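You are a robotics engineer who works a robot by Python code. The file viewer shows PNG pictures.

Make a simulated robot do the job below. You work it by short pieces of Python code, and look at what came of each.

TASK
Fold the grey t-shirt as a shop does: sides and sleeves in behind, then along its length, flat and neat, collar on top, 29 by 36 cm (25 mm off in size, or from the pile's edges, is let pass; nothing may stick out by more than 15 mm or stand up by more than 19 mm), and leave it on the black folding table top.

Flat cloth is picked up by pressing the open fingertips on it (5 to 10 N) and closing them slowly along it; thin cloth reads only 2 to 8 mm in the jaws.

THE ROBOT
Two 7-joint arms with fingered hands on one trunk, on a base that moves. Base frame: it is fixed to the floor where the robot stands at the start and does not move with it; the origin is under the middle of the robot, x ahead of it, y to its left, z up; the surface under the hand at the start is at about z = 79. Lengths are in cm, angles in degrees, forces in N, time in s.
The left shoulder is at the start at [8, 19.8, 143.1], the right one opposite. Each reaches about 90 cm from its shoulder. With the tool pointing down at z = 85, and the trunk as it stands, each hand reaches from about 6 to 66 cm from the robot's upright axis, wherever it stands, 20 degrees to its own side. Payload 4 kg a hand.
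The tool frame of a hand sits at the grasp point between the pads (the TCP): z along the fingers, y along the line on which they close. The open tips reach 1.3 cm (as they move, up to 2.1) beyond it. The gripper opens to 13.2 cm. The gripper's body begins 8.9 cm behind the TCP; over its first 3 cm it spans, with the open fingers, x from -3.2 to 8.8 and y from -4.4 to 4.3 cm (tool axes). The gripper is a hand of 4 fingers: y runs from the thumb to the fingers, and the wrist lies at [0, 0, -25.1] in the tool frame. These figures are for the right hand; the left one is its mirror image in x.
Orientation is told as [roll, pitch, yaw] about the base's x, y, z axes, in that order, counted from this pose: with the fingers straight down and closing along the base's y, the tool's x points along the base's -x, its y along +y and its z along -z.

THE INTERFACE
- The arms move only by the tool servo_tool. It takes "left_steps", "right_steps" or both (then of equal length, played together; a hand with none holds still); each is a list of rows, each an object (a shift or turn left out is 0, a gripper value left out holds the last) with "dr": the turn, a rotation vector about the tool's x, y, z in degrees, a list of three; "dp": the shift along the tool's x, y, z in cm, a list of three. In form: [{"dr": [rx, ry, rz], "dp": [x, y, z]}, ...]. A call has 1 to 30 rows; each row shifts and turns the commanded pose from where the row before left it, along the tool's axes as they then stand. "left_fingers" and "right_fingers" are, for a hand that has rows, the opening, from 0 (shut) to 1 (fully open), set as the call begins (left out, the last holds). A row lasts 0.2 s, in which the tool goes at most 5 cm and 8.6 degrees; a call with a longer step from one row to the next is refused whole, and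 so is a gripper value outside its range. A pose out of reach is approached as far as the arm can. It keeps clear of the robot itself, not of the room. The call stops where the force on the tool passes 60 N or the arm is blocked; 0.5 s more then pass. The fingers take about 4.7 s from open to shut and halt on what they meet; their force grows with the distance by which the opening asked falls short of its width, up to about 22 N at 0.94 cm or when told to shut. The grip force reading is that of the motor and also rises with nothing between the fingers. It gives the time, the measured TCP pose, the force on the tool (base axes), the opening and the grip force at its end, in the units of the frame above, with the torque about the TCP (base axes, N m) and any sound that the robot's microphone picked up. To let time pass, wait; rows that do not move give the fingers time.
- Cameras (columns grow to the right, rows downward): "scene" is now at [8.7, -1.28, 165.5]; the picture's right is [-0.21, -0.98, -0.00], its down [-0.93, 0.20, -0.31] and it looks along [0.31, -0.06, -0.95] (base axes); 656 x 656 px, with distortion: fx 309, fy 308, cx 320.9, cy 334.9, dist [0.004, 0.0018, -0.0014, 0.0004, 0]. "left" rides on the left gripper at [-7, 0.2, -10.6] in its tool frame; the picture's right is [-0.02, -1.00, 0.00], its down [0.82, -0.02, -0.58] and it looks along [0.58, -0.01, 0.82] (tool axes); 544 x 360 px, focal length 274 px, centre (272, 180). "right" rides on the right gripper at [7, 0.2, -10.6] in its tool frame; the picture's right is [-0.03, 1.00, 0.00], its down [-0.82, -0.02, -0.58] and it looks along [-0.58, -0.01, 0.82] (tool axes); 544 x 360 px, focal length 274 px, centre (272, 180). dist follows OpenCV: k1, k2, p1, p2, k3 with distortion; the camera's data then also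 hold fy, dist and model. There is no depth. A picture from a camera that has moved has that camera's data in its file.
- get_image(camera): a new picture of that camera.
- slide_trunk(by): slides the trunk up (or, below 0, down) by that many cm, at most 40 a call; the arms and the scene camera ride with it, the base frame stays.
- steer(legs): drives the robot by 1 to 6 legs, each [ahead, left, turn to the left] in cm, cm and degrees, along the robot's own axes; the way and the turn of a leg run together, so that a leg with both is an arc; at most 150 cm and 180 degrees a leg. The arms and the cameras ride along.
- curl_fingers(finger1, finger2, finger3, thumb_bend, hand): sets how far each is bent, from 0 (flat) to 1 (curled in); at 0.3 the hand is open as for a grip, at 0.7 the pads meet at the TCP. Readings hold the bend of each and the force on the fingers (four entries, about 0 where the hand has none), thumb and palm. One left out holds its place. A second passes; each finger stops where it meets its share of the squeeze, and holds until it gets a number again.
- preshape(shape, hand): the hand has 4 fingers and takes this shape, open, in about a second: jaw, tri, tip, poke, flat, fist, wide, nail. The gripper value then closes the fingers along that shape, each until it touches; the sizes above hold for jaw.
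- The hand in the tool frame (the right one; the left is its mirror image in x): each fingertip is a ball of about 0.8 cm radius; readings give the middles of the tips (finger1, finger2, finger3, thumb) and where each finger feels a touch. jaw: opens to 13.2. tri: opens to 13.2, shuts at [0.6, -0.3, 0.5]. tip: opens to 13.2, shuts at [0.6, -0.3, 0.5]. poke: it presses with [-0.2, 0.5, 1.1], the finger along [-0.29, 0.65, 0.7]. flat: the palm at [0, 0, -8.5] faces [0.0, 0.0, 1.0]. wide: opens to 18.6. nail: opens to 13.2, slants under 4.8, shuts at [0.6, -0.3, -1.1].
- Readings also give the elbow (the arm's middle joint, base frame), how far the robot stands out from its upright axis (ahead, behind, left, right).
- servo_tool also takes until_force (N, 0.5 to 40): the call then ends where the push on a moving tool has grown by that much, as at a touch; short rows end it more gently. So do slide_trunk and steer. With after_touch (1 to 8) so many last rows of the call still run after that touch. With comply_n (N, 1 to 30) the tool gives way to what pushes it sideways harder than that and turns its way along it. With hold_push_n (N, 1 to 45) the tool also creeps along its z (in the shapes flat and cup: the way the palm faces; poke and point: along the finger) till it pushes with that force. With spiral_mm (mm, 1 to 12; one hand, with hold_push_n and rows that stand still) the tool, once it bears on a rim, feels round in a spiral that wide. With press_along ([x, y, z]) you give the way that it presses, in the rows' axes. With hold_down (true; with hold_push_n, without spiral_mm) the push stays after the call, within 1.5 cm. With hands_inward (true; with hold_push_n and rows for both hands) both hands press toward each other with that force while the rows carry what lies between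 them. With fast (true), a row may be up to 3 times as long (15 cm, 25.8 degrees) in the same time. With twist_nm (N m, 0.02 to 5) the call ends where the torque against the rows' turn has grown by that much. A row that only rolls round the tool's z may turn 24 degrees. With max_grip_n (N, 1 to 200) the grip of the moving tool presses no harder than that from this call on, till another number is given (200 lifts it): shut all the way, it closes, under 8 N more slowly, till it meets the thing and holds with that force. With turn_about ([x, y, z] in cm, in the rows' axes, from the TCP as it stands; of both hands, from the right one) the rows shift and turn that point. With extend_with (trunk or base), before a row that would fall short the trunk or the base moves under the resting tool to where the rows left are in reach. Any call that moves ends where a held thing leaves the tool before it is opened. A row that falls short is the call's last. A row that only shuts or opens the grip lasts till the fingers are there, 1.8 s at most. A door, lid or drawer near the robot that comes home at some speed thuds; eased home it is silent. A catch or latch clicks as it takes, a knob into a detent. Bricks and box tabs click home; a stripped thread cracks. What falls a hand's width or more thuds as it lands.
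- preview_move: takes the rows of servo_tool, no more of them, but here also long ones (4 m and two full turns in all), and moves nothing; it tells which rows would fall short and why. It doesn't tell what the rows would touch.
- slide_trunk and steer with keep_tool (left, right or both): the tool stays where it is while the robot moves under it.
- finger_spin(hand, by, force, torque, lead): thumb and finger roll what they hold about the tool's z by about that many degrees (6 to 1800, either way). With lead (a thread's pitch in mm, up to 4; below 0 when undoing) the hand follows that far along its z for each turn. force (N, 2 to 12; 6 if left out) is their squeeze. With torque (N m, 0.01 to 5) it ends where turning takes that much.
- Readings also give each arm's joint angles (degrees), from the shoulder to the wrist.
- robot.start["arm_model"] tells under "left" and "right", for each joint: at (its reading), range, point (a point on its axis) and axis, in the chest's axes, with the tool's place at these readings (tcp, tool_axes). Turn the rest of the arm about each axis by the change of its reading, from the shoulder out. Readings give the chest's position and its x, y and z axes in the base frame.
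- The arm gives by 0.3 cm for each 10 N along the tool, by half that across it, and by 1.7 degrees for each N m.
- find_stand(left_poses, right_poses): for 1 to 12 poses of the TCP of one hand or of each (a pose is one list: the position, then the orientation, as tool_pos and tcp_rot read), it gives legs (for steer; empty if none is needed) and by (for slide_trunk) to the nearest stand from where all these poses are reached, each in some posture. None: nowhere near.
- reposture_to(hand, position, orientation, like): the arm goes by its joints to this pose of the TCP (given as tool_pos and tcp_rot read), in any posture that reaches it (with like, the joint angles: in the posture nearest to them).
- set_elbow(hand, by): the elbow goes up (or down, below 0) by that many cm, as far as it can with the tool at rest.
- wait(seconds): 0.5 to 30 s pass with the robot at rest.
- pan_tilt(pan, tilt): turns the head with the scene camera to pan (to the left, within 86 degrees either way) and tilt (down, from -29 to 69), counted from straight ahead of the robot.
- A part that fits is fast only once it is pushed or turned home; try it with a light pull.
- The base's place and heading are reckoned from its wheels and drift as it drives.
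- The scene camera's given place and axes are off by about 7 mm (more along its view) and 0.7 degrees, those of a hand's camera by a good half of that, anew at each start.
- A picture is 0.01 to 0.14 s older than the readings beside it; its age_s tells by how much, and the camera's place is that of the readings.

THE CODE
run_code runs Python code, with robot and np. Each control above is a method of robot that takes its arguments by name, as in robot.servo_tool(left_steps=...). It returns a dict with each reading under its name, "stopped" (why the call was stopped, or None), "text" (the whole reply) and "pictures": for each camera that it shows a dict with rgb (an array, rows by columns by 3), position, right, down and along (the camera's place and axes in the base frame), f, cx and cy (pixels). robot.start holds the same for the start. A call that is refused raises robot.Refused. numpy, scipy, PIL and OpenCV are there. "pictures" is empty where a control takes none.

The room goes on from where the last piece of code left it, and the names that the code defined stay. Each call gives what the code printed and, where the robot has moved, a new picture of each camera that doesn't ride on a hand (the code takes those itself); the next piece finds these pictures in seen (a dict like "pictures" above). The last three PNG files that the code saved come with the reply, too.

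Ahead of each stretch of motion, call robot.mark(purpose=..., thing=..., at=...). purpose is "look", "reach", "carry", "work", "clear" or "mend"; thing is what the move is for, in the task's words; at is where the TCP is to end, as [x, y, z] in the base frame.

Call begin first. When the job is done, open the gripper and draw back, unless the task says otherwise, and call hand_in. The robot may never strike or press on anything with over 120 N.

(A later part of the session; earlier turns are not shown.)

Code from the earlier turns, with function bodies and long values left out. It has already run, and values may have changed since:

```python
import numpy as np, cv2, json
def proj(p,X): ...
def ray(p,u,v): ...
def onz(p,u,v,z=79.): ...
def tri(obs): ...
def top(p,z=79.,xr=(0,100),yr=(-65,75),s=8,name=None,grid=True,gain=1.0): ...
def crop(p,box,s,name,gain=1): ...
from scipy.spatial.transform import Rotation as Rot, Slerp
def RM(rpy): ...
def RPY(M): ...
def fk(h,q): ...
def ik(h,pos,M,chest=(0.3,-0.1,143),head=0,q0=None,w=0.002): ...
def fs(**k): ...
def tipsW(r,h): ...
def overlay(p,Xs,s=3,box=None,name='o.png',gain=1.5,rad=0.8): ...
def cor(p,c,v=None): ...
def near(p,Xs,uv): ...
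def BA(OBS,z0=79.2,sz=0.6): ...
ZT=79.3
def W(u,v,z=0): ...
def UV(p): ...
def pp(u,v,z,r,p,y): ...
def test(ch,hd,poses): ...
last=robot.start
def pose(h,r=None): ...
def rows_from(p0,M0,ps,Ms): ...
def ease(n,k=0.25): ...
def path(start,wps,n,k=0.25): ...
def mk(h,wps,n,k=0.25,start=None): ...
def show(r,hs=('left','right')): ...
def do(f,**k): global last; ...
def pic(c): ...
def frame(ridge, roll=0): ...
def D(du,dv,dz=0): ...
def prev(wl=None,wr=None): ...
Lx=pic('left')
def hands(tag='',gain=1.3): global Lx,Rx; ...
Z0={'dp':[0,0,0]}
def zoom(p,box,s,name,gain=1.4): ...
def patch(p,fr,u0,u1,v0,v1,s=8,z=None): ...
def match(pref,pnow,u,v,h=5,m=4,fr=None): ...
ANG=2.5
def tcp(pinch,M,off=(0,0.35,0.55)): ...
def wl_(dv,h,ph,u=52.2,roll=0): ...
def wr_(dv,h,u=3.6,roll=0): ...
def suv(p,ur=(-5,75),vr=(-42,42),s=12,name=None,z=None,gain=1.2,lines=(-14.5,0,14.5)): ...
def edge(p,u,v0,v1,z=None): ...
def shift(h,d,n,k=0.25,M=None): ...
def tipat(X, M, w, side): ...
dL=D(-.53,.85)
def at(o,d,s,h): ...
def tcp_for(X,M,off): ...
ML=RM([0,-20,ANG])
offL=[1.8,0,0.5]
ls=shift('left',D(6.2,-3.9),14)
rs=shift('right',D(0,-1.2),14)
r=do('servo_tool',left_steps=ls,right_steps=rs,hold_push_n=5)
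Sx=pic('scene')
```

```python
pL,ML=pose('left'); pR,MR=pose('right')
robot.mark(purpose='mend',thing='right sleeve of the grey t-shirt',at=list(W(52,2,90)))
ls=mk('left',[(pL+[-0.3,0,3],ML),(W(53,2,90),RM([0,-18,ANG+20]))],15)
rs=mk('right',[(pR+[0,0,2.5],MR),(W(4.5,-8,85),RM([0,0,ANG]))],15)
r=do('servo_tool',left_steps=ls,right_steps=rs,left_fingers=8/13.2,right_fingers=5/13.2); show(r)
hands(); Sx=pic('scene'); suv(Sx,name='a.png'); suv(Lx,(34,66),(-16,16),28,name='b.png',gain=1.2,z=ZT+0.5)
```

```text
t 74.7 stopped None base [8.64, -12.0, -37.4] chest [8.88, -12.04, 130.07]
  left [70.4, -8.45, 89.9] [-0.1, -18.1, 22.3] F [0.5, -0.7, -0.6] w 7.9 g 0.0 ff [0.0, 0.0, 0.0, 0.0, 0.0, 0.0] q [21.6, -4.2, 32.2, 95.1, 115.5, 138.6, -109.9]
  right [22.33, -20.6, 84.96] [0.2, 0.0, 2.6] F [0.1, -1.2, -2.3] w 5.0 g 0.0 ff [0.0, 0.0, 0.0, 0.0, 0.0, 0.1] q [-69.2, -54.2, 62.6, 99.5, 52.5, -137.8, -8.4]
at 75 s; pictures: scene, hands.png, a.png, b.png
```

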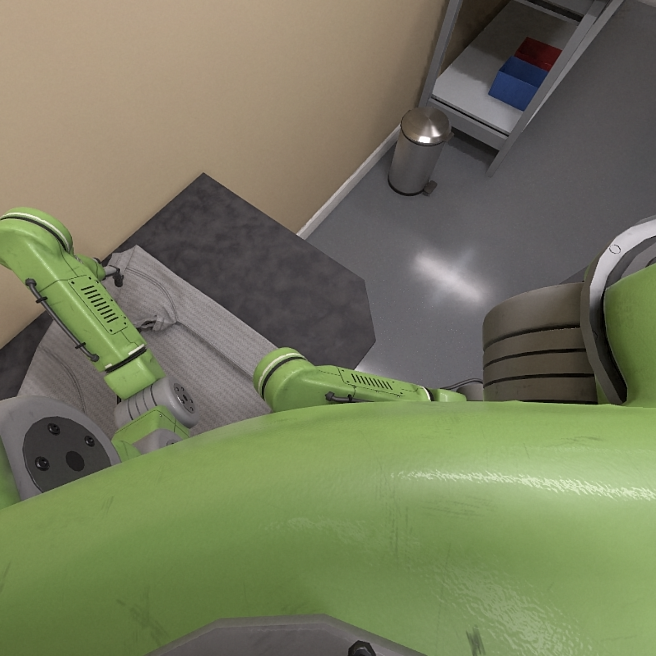

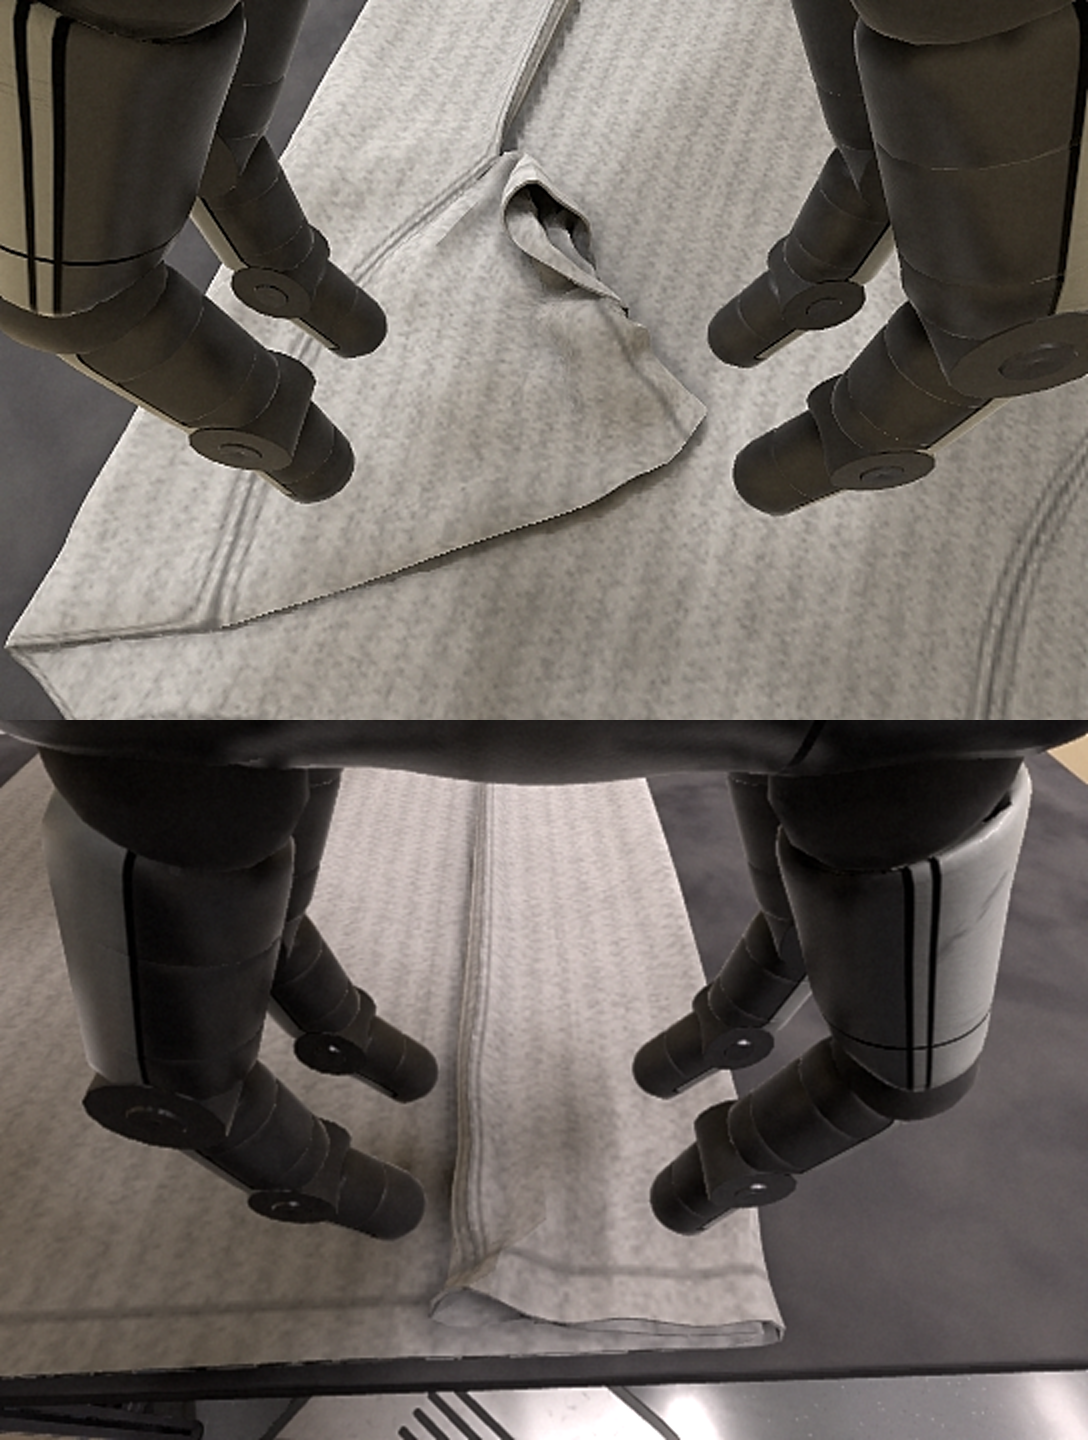

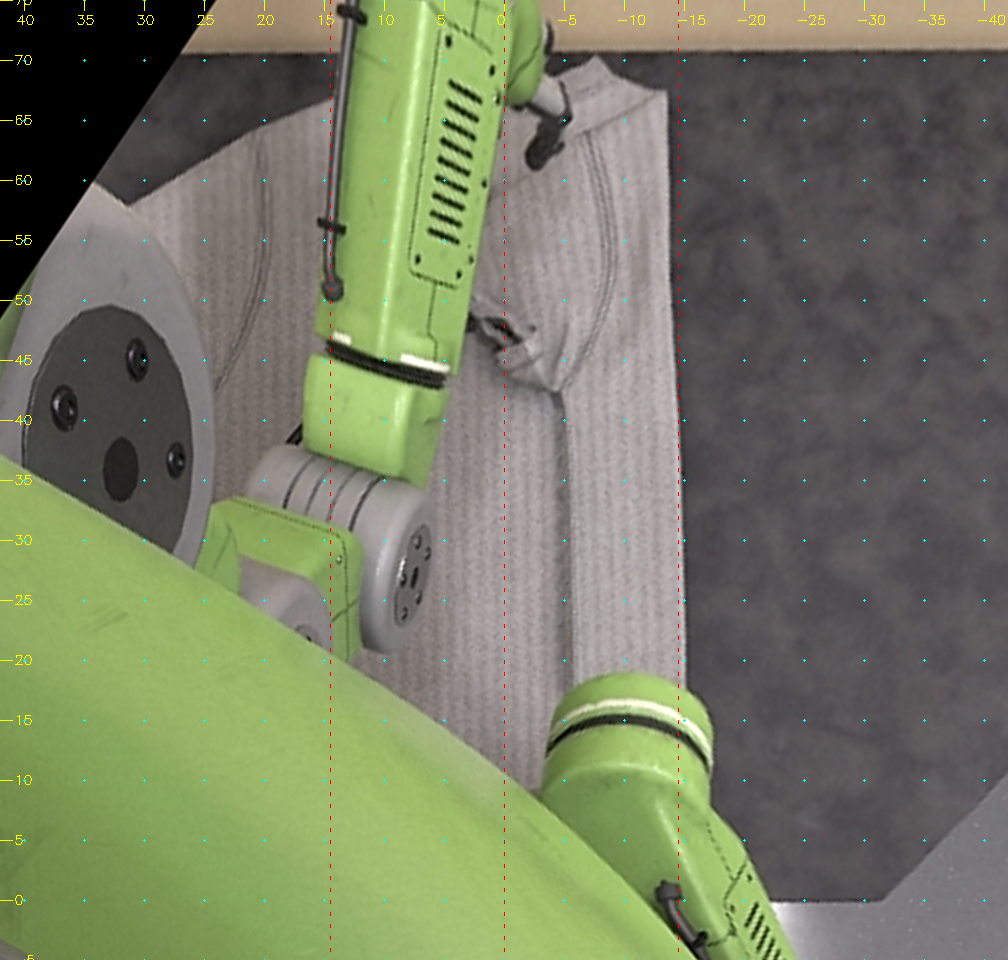

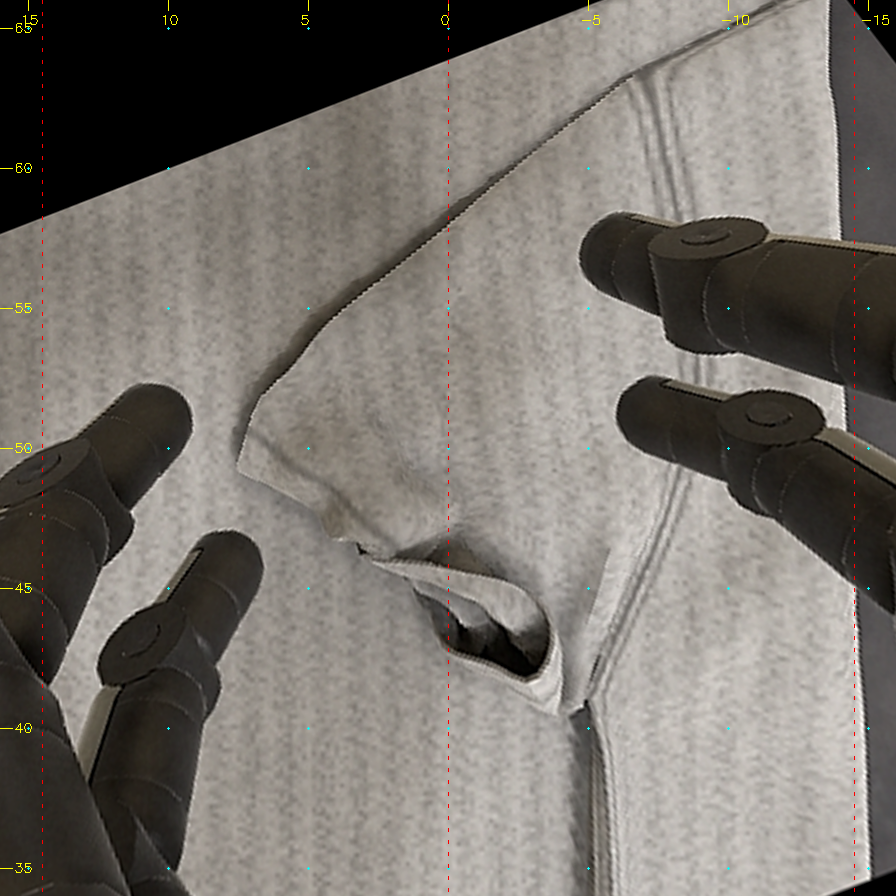

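```python
L1=Lx
robot.mark(purpose='mend',thing='upturned cuff of the right sleeve',at=list(W(45,-0.6,81.8)))
ML=RM([0,0,ANG+58])
ls=mk('left',[(W(45,-0.6,85.8),ML)],10)
print(robot.preview_move(left_steps=ls)['text'])
r=do('servo_tool',left_steps=ls,left_fingers=4.6/13.2); show(r,['left'])
hands(); zoom(Lx,(150,100,400,340),4,'a.png',1.3); zoom(L1,(200,40,400,240),5,'b.png',1.3)
```

```text
every row is in reach
left fingertips at the last pose, as now bent (base frame): [[59.2, -7.4, 85.3], [57.4, -10.6, 85.4], [65.8, -15.3, 85.3], [67.5, -12.1, 85.3]]
t 77.2 stopped None base [8.64, -12.0, -37.4] chest [8.88, -12.04, 130.07]
  left [62.41, -11.39, 85.88] [0.3, -0.1, 60.5] F [0.0, 0.0, 2.1] w 4.58 g 0.0 ff [0.0, 0.0, 0.0, 0.0, 0.0, 0.1] q [21.1, -8.9, 35.3, 91.4, 105.8, 163.6, -87.2]
at 77 s; pictures: scene, hands.png, a.png, b.png
```

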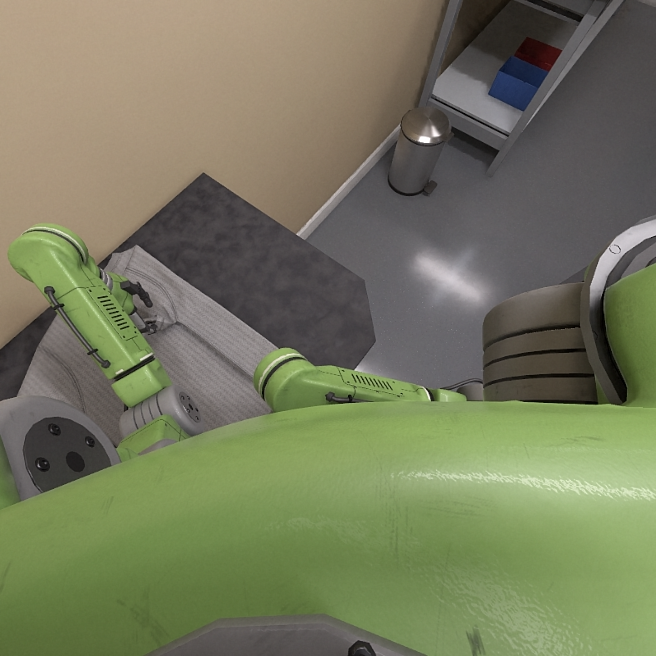

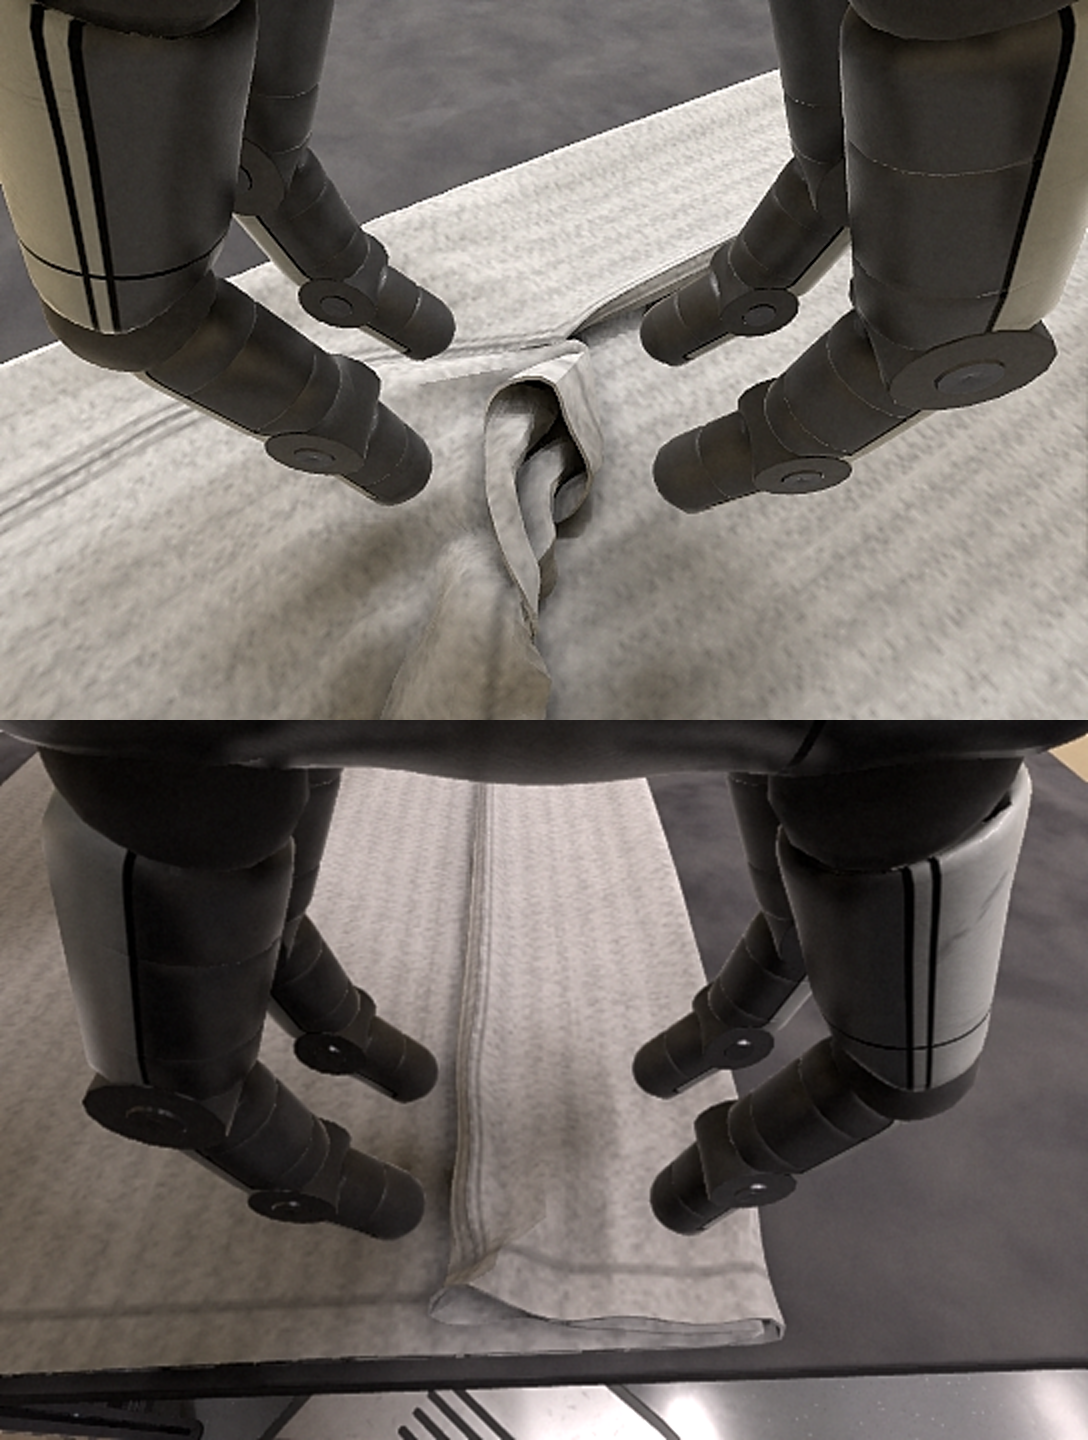

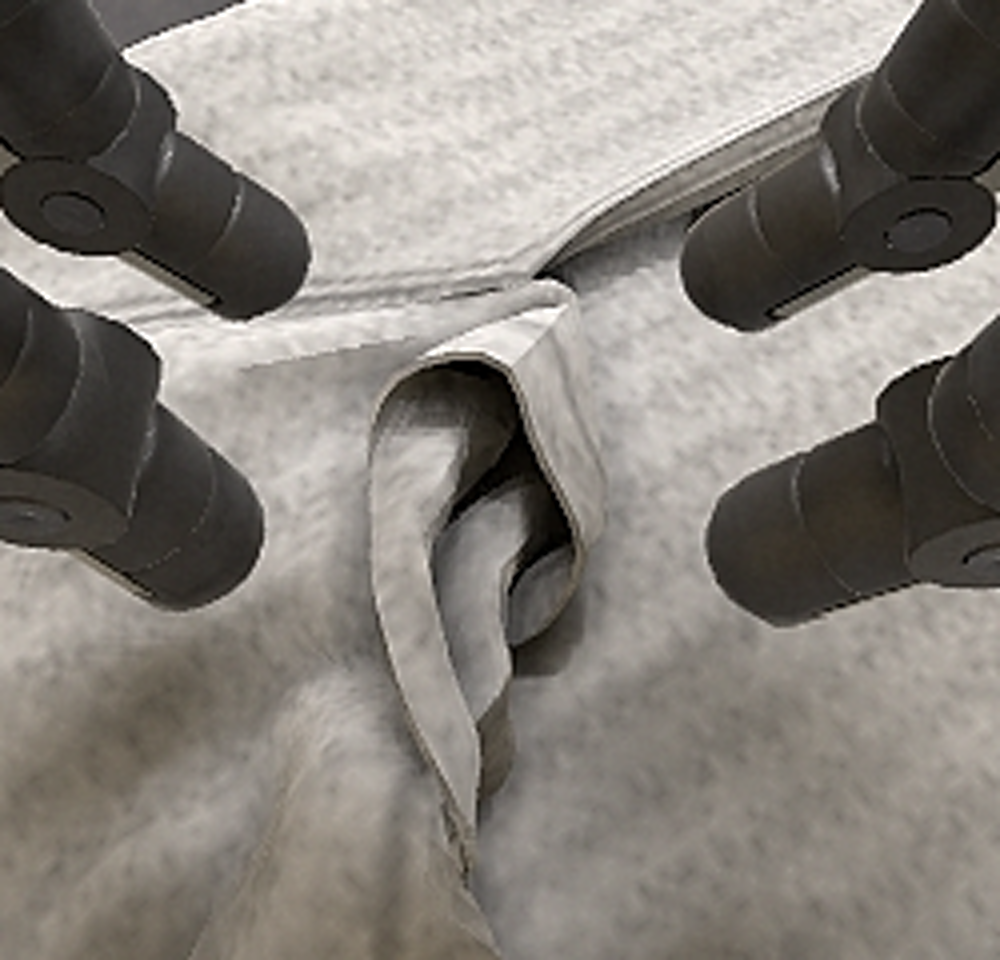

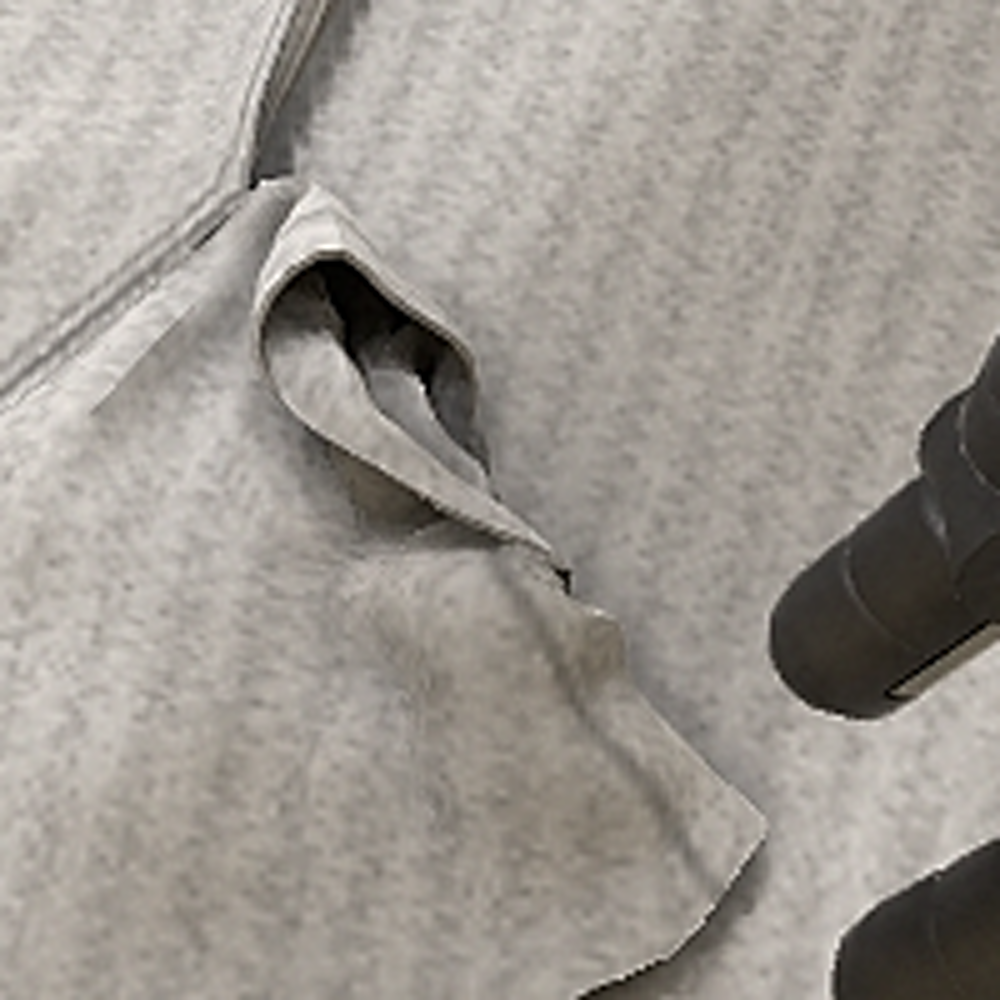

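```python
def zp(p,box,s,x,y):
    u=box[0]+(x+.5)/s-.5; v=box[1]+(y+.5)/s-.5
    return (p,543-u,359-v)
for a,b in [((510,372),(345,255)),((580,548),(475,370)),((372,450),(262,350)),((470,860),(555,565)),((535,278),(250,188)),((430,545),(378,412))]:
    X,res=tri([zp(Lx,(150,100),4,*a),zp(L1,(200,40),5,*b)]); print(UV(X),round(X[2]-ZT,2),res)
```

```text
[43.8 -1.9] 3.76 [array([ 0.1, -1. ]), array([0.3, 0.6])]
[43.99  0.4 ] 2.2 [array([ 0.1, -3.2]), array([1.1, 1.9])]
[45.75 -2.39] 3.15 [array([-0.1,  4.5]), array([-1.8, -2.8])]
[47.27  2.96] 2.85 [array([0.2, 1.2]), array([-0.5, -0.4])]
[41.5  -4.67] 1.28 [array([ 0.1, -0.5]), array([0.1, 0.4])]
[45.85 -0.54] 3.0 [array([-0. , -0.2]), array([0.1, 0.1])]
at 77 s; pictures: none, as the robot has not moved
```

```python
ML=RM([0,0,ANG+60])
r=do('servo_tool',left_steps=mk('left',[(W(45.0,-0.4,82.3),ML)],5)); show(r,['left'])
r=do('servo_tool',left_steps=[Z0]*2,left_fingers=0); show(r,['left']); print(r['left_fingertips'])
Lx=pic('left'); zoom(Lx,(150,100,400,340),4,'a.png',1.3)
```

```text
t 78.4 stopped None base [8.64, -12.0, -37.4] chest [8.88, -12.04, 130.07]
  left [62.5, -11.15, 82.29] [0.2, 0.2, 62.4] F [1.0, -0.7, 1.0] w 4.58 g 0.0 ff [0.1, 0.1, 0.1, 0.0, 0.0, 0.0] q [21.7, -3.5, 20.8, 96.7, 117.0, 151.5, -74.9]
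t 81.2 stopped None base [8.64, -12.0, -37.4] chest [8.88, -12.04, 130.07]
  left [62.48, -11.17, 82.31] [0.1, 0.2, 62.4] F [1.1, -0.8, 1.0] w 0.0 g 22.0 ff [0.1, 0.0, 0.0, 0.0, 0.1, 0.1] q [21.7, -3.6, 20.9, 96.7, 117.0, 151.6, -75.0]
[[-1.79, 0.97, 0.58], [1.82, 0.91, 0.78], [1.81, -0.47, 0.7], [-1.81, -0.4, 0.59]]
at 82 s; pictures: scene, a.png
```

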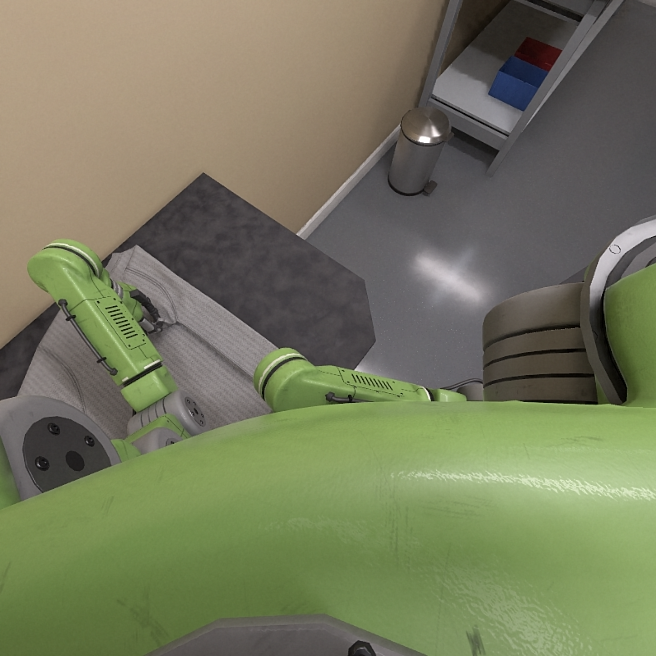

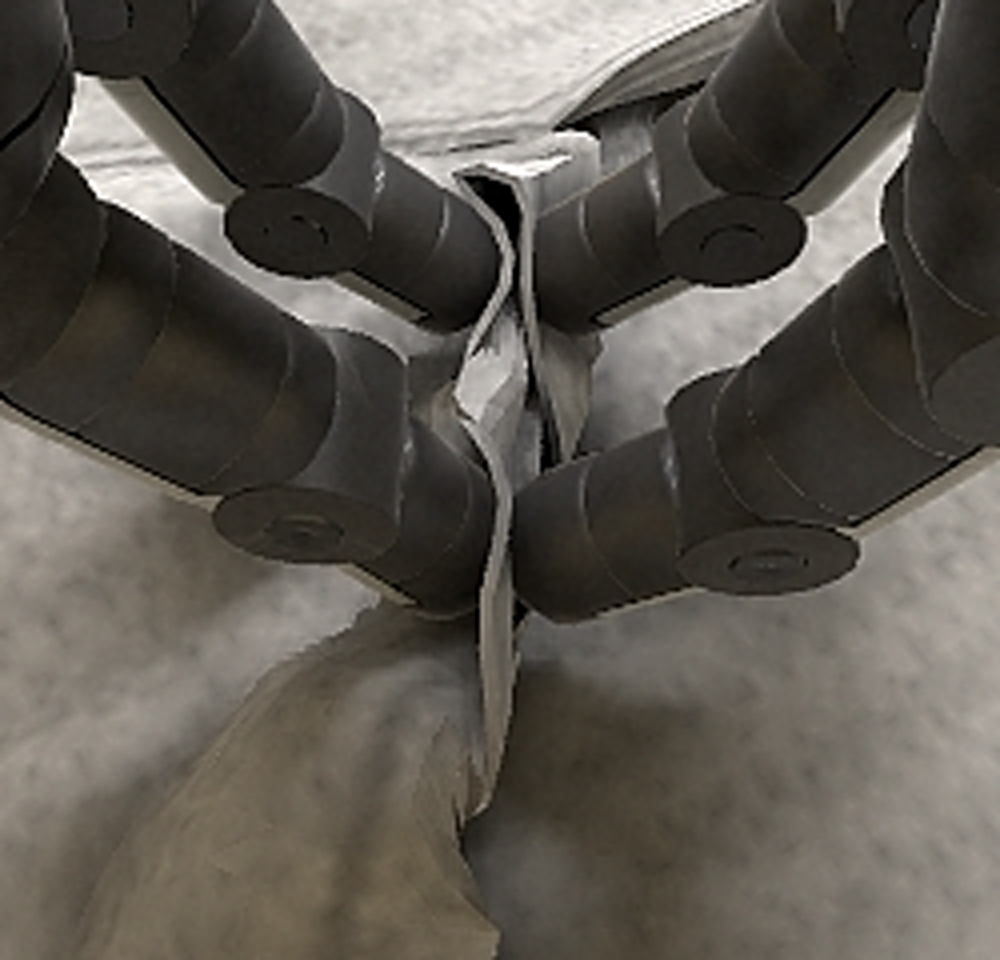

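```python
M1=frame(D(.7,.71),-10); M2=frame(D(.82,.57),-24)
WL=[(tcp(W(43.3,0.3,ZT+2.9),M1),M1),(tcp(W(41.7,0.7,ZT+2.1),M2),M2)]
ls=mk('left',WL,10); t=robot.preview_move(left_steps=ls)['text']; print(t)
if 'every row' in t:
    r=do('servo_tool',left_steps=ls); show(r,['left'])
    hands(); Sx=pic('scene'); suv(Sx,(25,72),(-20,25),20,name='a.png')
```

```text
every row is in reach
left fingertips at the last pose, as now bent (base frame): [[60.3, -8.8, 81.1], [57.4, -10.9, 80.9], [58.2, -12.0, 81.5], [61.0, -9.7, 81.6]]
t 84.1 stopped None base [8.64, -12.0, -37.4] chest [8.83, -12.02, 130.07]
  left [59.1, -10.29, 81.99] [-23.9, -0.1, 37.6] F [1.4, 1.0, 1.1] w 0.0 g 21.9 ff [0.0, 0.1, 0.1, 0.0, 0.0, 0.0] q [35.0, -18.8, 11.6, 118.9, 158.7, 117.3, -85.2]
at 84 s; pictures: scene, hands.png, a.png
```

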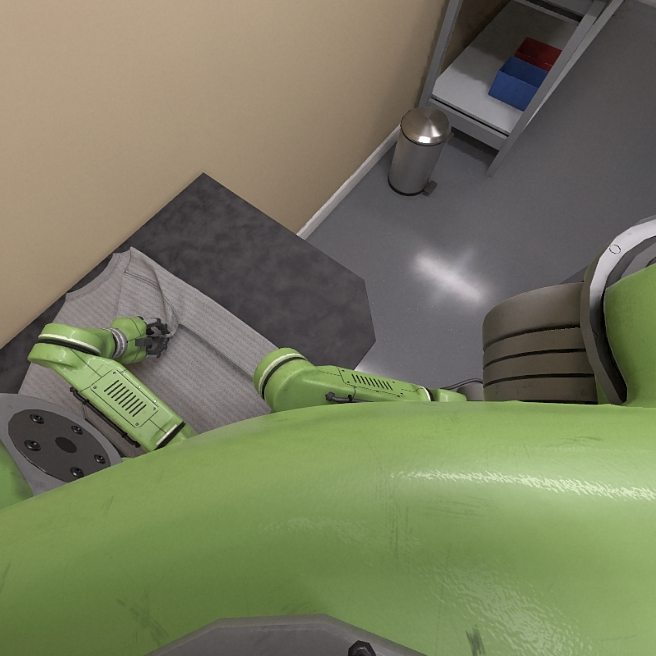

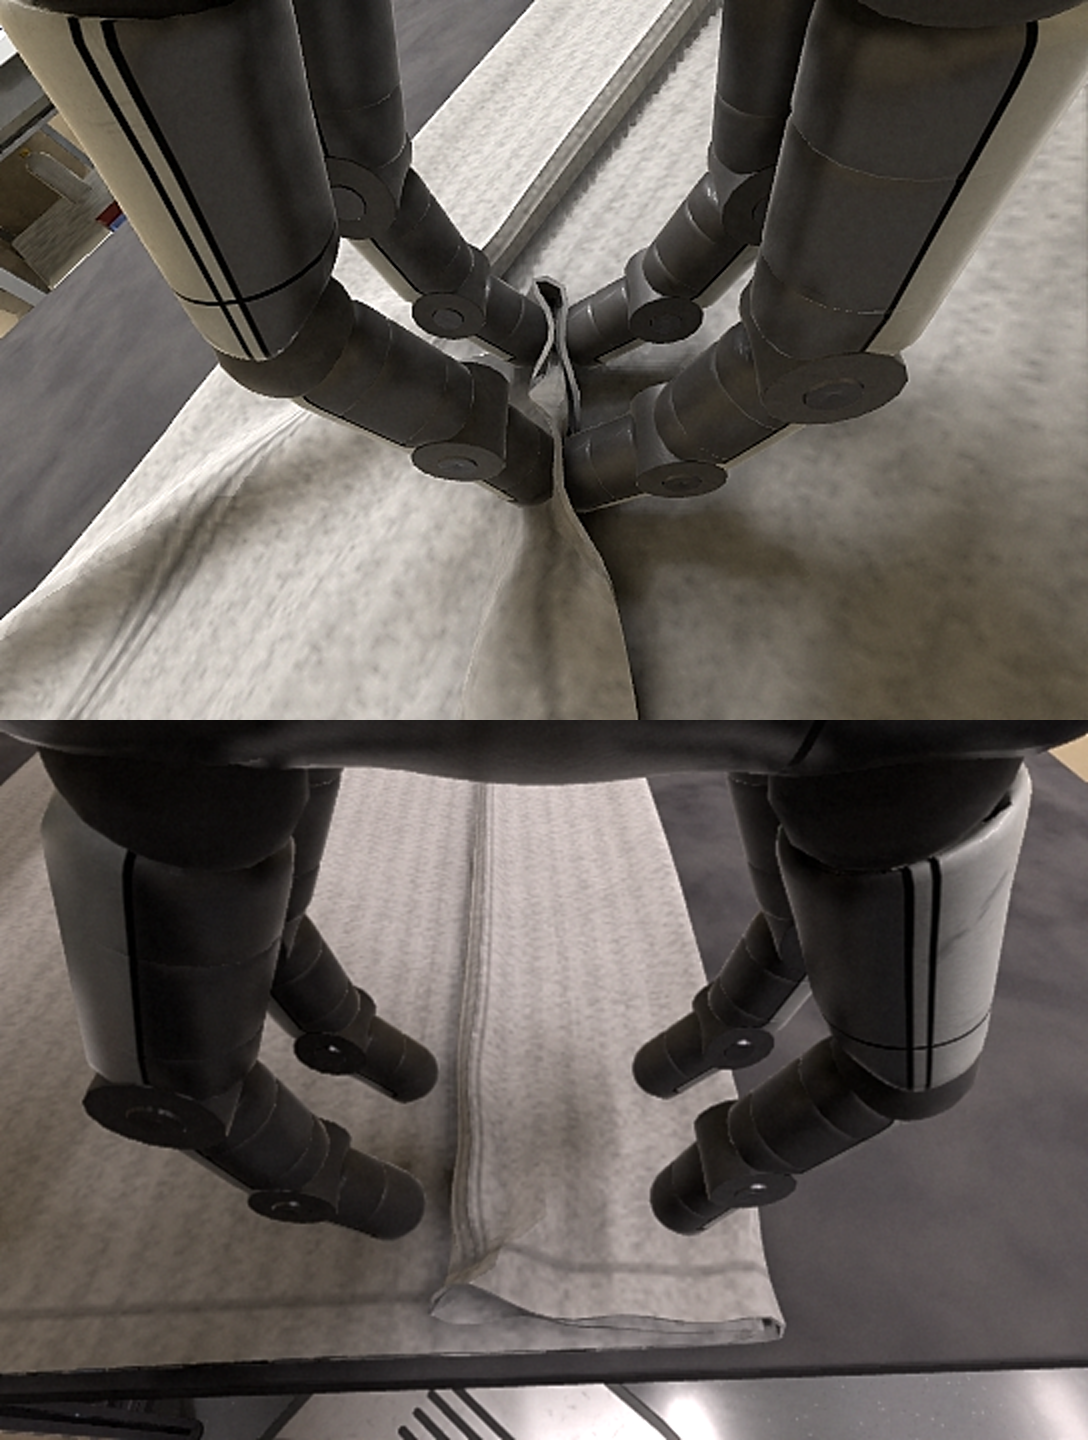

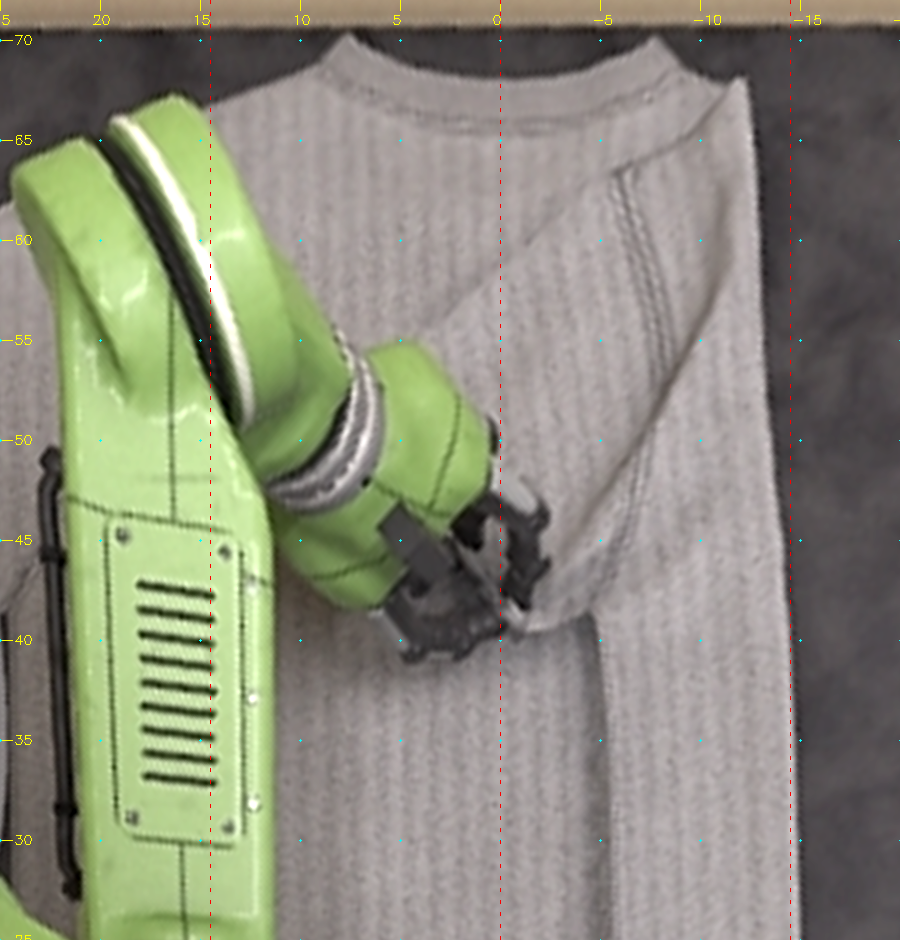

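```python
robot.mark(purpose='clear',thing='right sleeve of the grey t-shirt',at=list(W(46,6,89)))
pL,ML=pose('left')
ls=mk('left',[(pL+D(.3,-.3)+[0,0,0.5],ML)],6)
r=do('servo_tool',left_steps=ls,left_fingers=2.4/13.2); show(r,['left'])
pL,ML=pose('left')
ls=mk('left',[(pL+dL*2.2+[0,0,1.3],ML),(W(47,6,89.5),RM([-6,-16,ANG+20]))],14)
r=do('servo_tool',left_steps=ls,left_fingers=6/13.2); show(r,['left'])
hands(); Sx=pic('scene'); suv(Sx,name='a.png'); suv(Lx,(30,66),(-18,18),26,name='b.png',gain=1.2,z=ZT+0.6)
```

```text
t 86.2 stopped None base [8.64, -12.0, -37.4] chest [8.83, -12.01, 130.07]
  left [59.43, -10.58, 82.48] [-23.9, -0.1, 37.6] F [0.1, 0.0, -2.5] w 2.52 g 0.1 ff [0.0, 0.0, 0.0, 0.1, 0.1, 0.0] q [34.4, -18.3, 12.2, 118.8, 157.9, 118.5, -84.9]
t 89.3 stopped None base [8.63, -12.0, -37.4] chest [8.86, -12.02, 130.07]
  left [64.15, -4.69, 89.49] [-6.0, -15.8, 22.3] F [-2.3, 1.4, 2.3] w 5.94 g 0.1 ff [0.1, 0.0, 0.0, 0.0, 0.0, 0.0] q [30.3, -15.5, 29.6, 112.0, 122.9, 140.8, -117.2]
at 89 s; pictures: scene, hands.png, a.png, b.png
```

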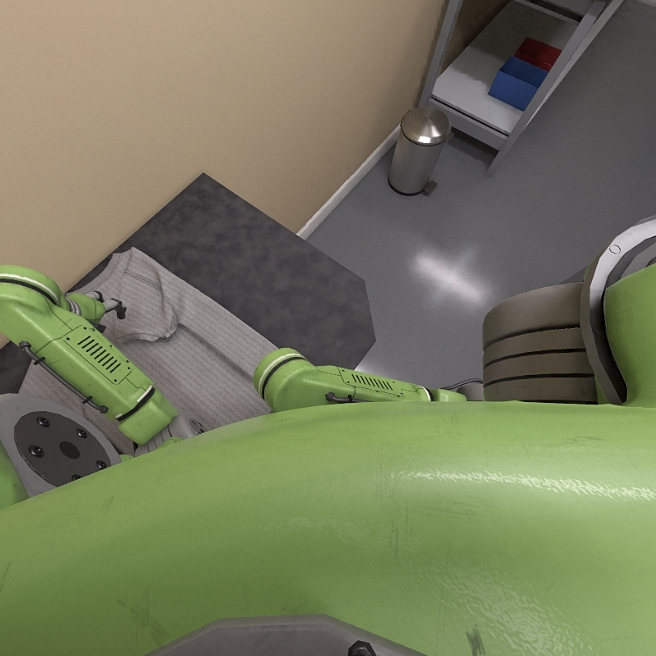

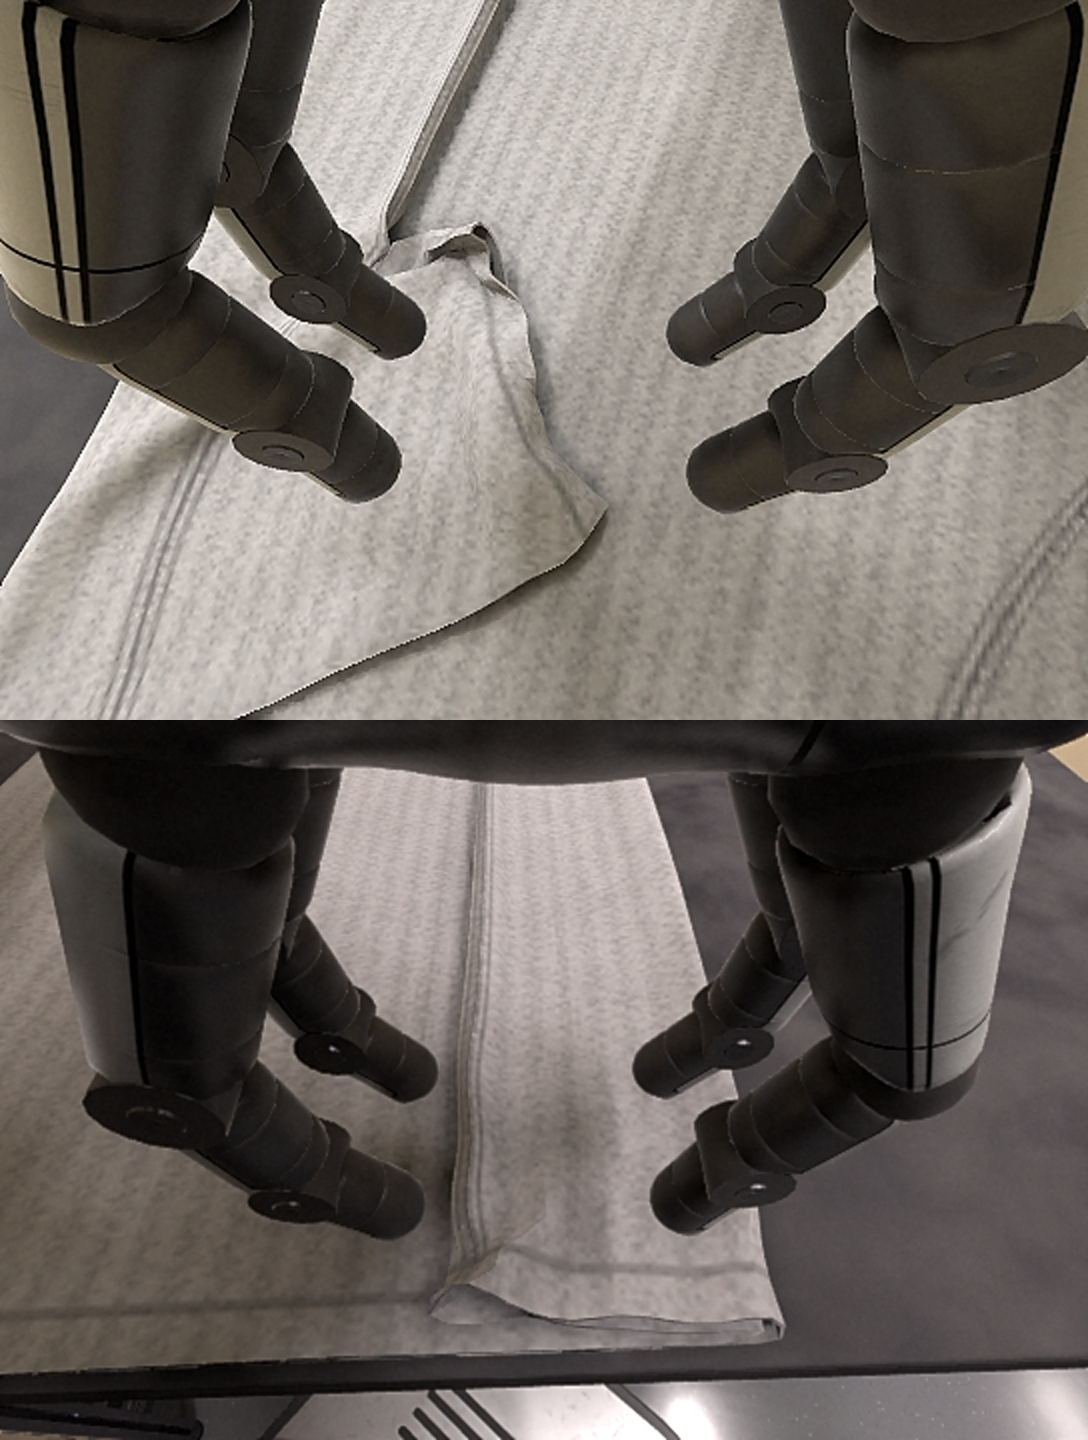

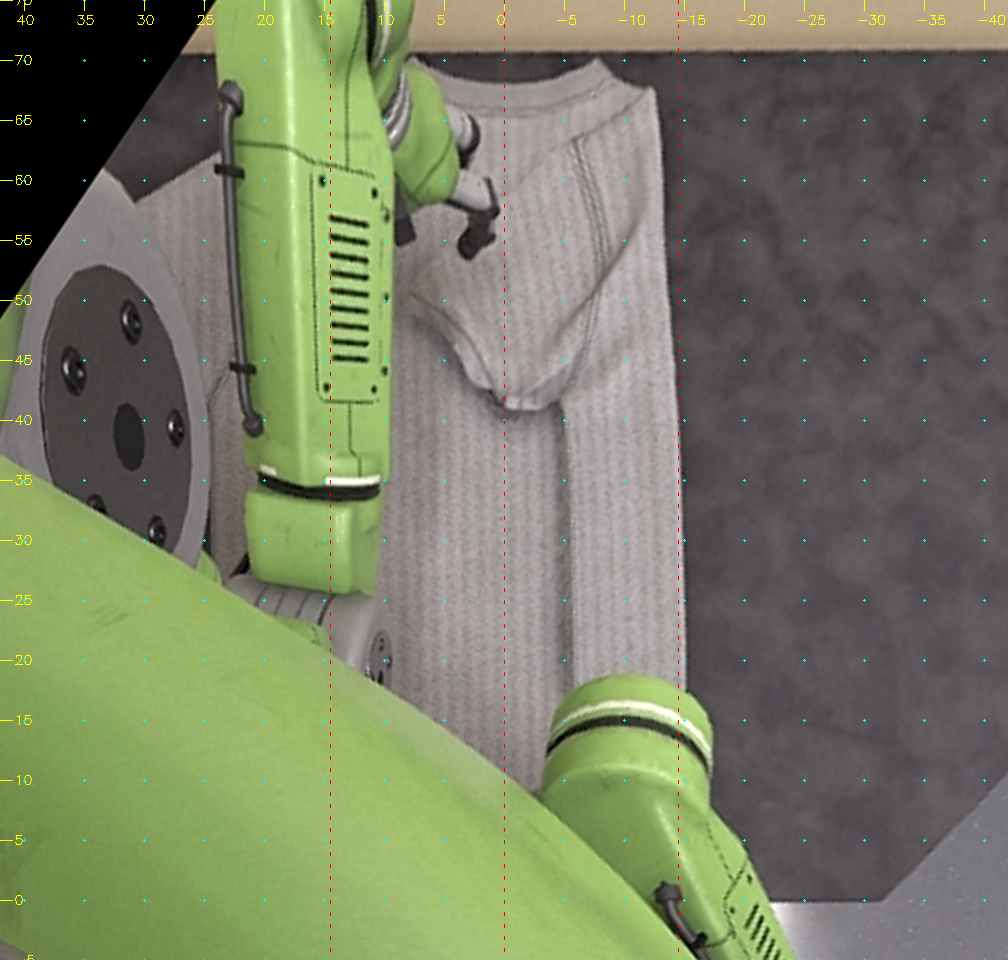

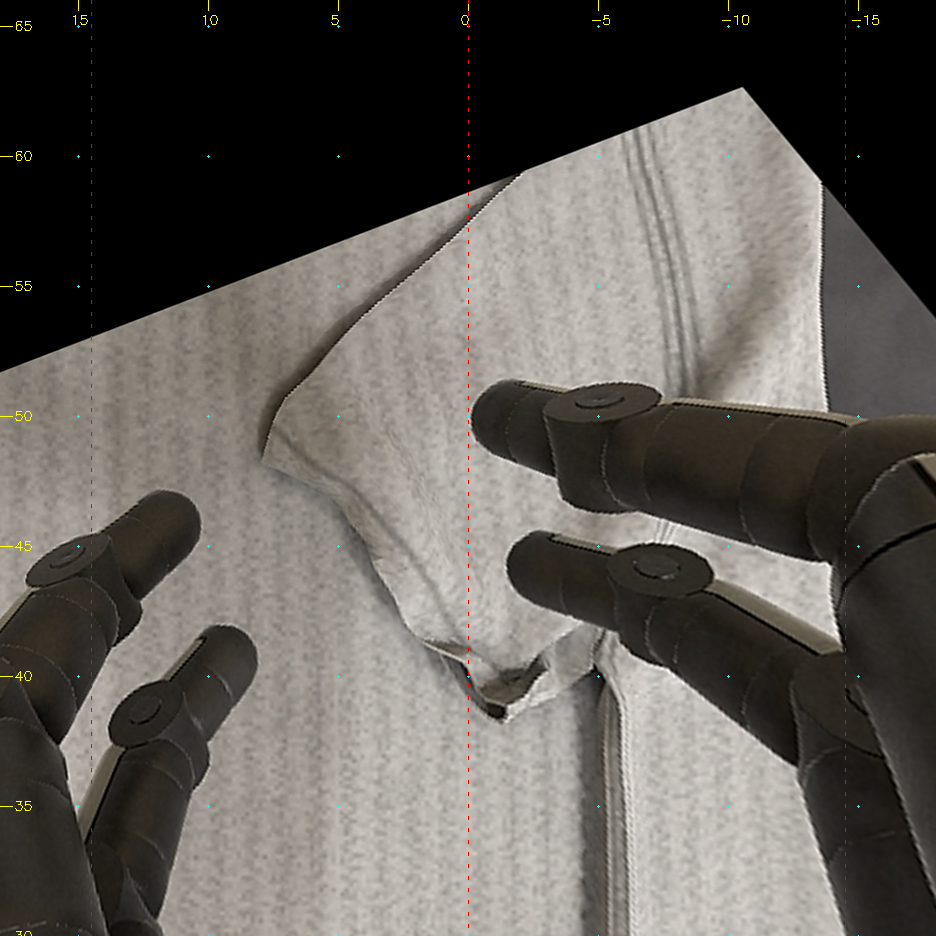

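```python
def Rz(a): return Rot.from_euler('z',a,degrees=True).as_matrix()
def xfer(w,b1,b0):
    # a world pose wanted at stand b1, as the same arm pose at stand b0
    Rr=Rz(b0[2]-b1[2]); return (Rr@(w[0]-[b1[0],b1[1],0])+[b0[0],b0[1],0], Rr@w[1])
B0=last['robot x, y, heading']; B1=[7.8,-9.5,42]
def frameR(ridge,roll=0): return frame(ridge,roll)@np.diag([-1.,-1,1])   # right hand, camera ahead
gN=(W(5,21,87),RM([0,0,ANG])); gF=(W(50,32,89),frameR(D(.85,.53,.15)))
nL,nR=xfer(gN,B1,B0),xfer(gF,B1,B0); print(nL[0],RPY(nL[1]),nR[0],RPY(nR[1]))
# whole fold as a check
FL=[(W(3.6,23,80.6),RM([0,0,ANG]))]; FR=[(W(51.4,34.4,80.6),frameR(D(.85,.53)))]
for ph in [30,60,90,120,150,172]:
    c,s=np.cos(np.radians(ph)),np.sin(np.radians(ph)); rl=max(0,ph-90)/82
    FR.append((W(51.8,15+18*c,80.6+17*s),frameR(D(.85,.53*c,.45*s),20*rl)))
    FL.append((W(3.6,14.2+7.5*c,80.6+6.5*s),RM([12*rl,0,ANG])))
pR,MR=pose('right')
for sgn in (1,-1):
    y0=RPY(MR)[2]; y1=RPY(nR[1])[2]; dy=(y1-y0)%360 if sgn>0 else -((y0-y1)%360)
    mid=[(pR+(nR[0]-pR)*f+[3*np.sin(np.pi*f),0,3*np.sin(np.pi*f)],RM([0,0,y0+dy*f])) for f in (0.33,0.66)]
    print(dy); prev([nL]+[xfer(w,B1,B0) for w in FL],mid+[nR]+[xfer(w,B1,B0) for w in FR])
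```

```text
[ 28.8  -22.21  87.  ] [  0.    0.  -76.9] [ 49.71 -63.55  89.  ] [  0.     8.52 135.04]
132.34475277620342
Traceback (most recent call last):
  File "code42", line 20, in <module>
    print(dy); prev([nL]+[xfer(w,B1,B0) for w in FL],mid+[nR]+[xfer(w,B1,B0) for w in FR])
               ~~~~^^^^^^^^^^^^^^^^^^^^^^^^^^^^^^^^^^^^^^^^^^^^^^^^^^^^^^^^^^^^^^^^^^^^^^^
  File "code11", line 20, in prev
    print(robot.preview_move(**k)['text'])
          ~~~~~~~~~~~~~~~~~~^^^^^
Refused: give rows for one hand, or as many for the one as for the other
at 89 s; pictures: none, as the robot has not moved
```

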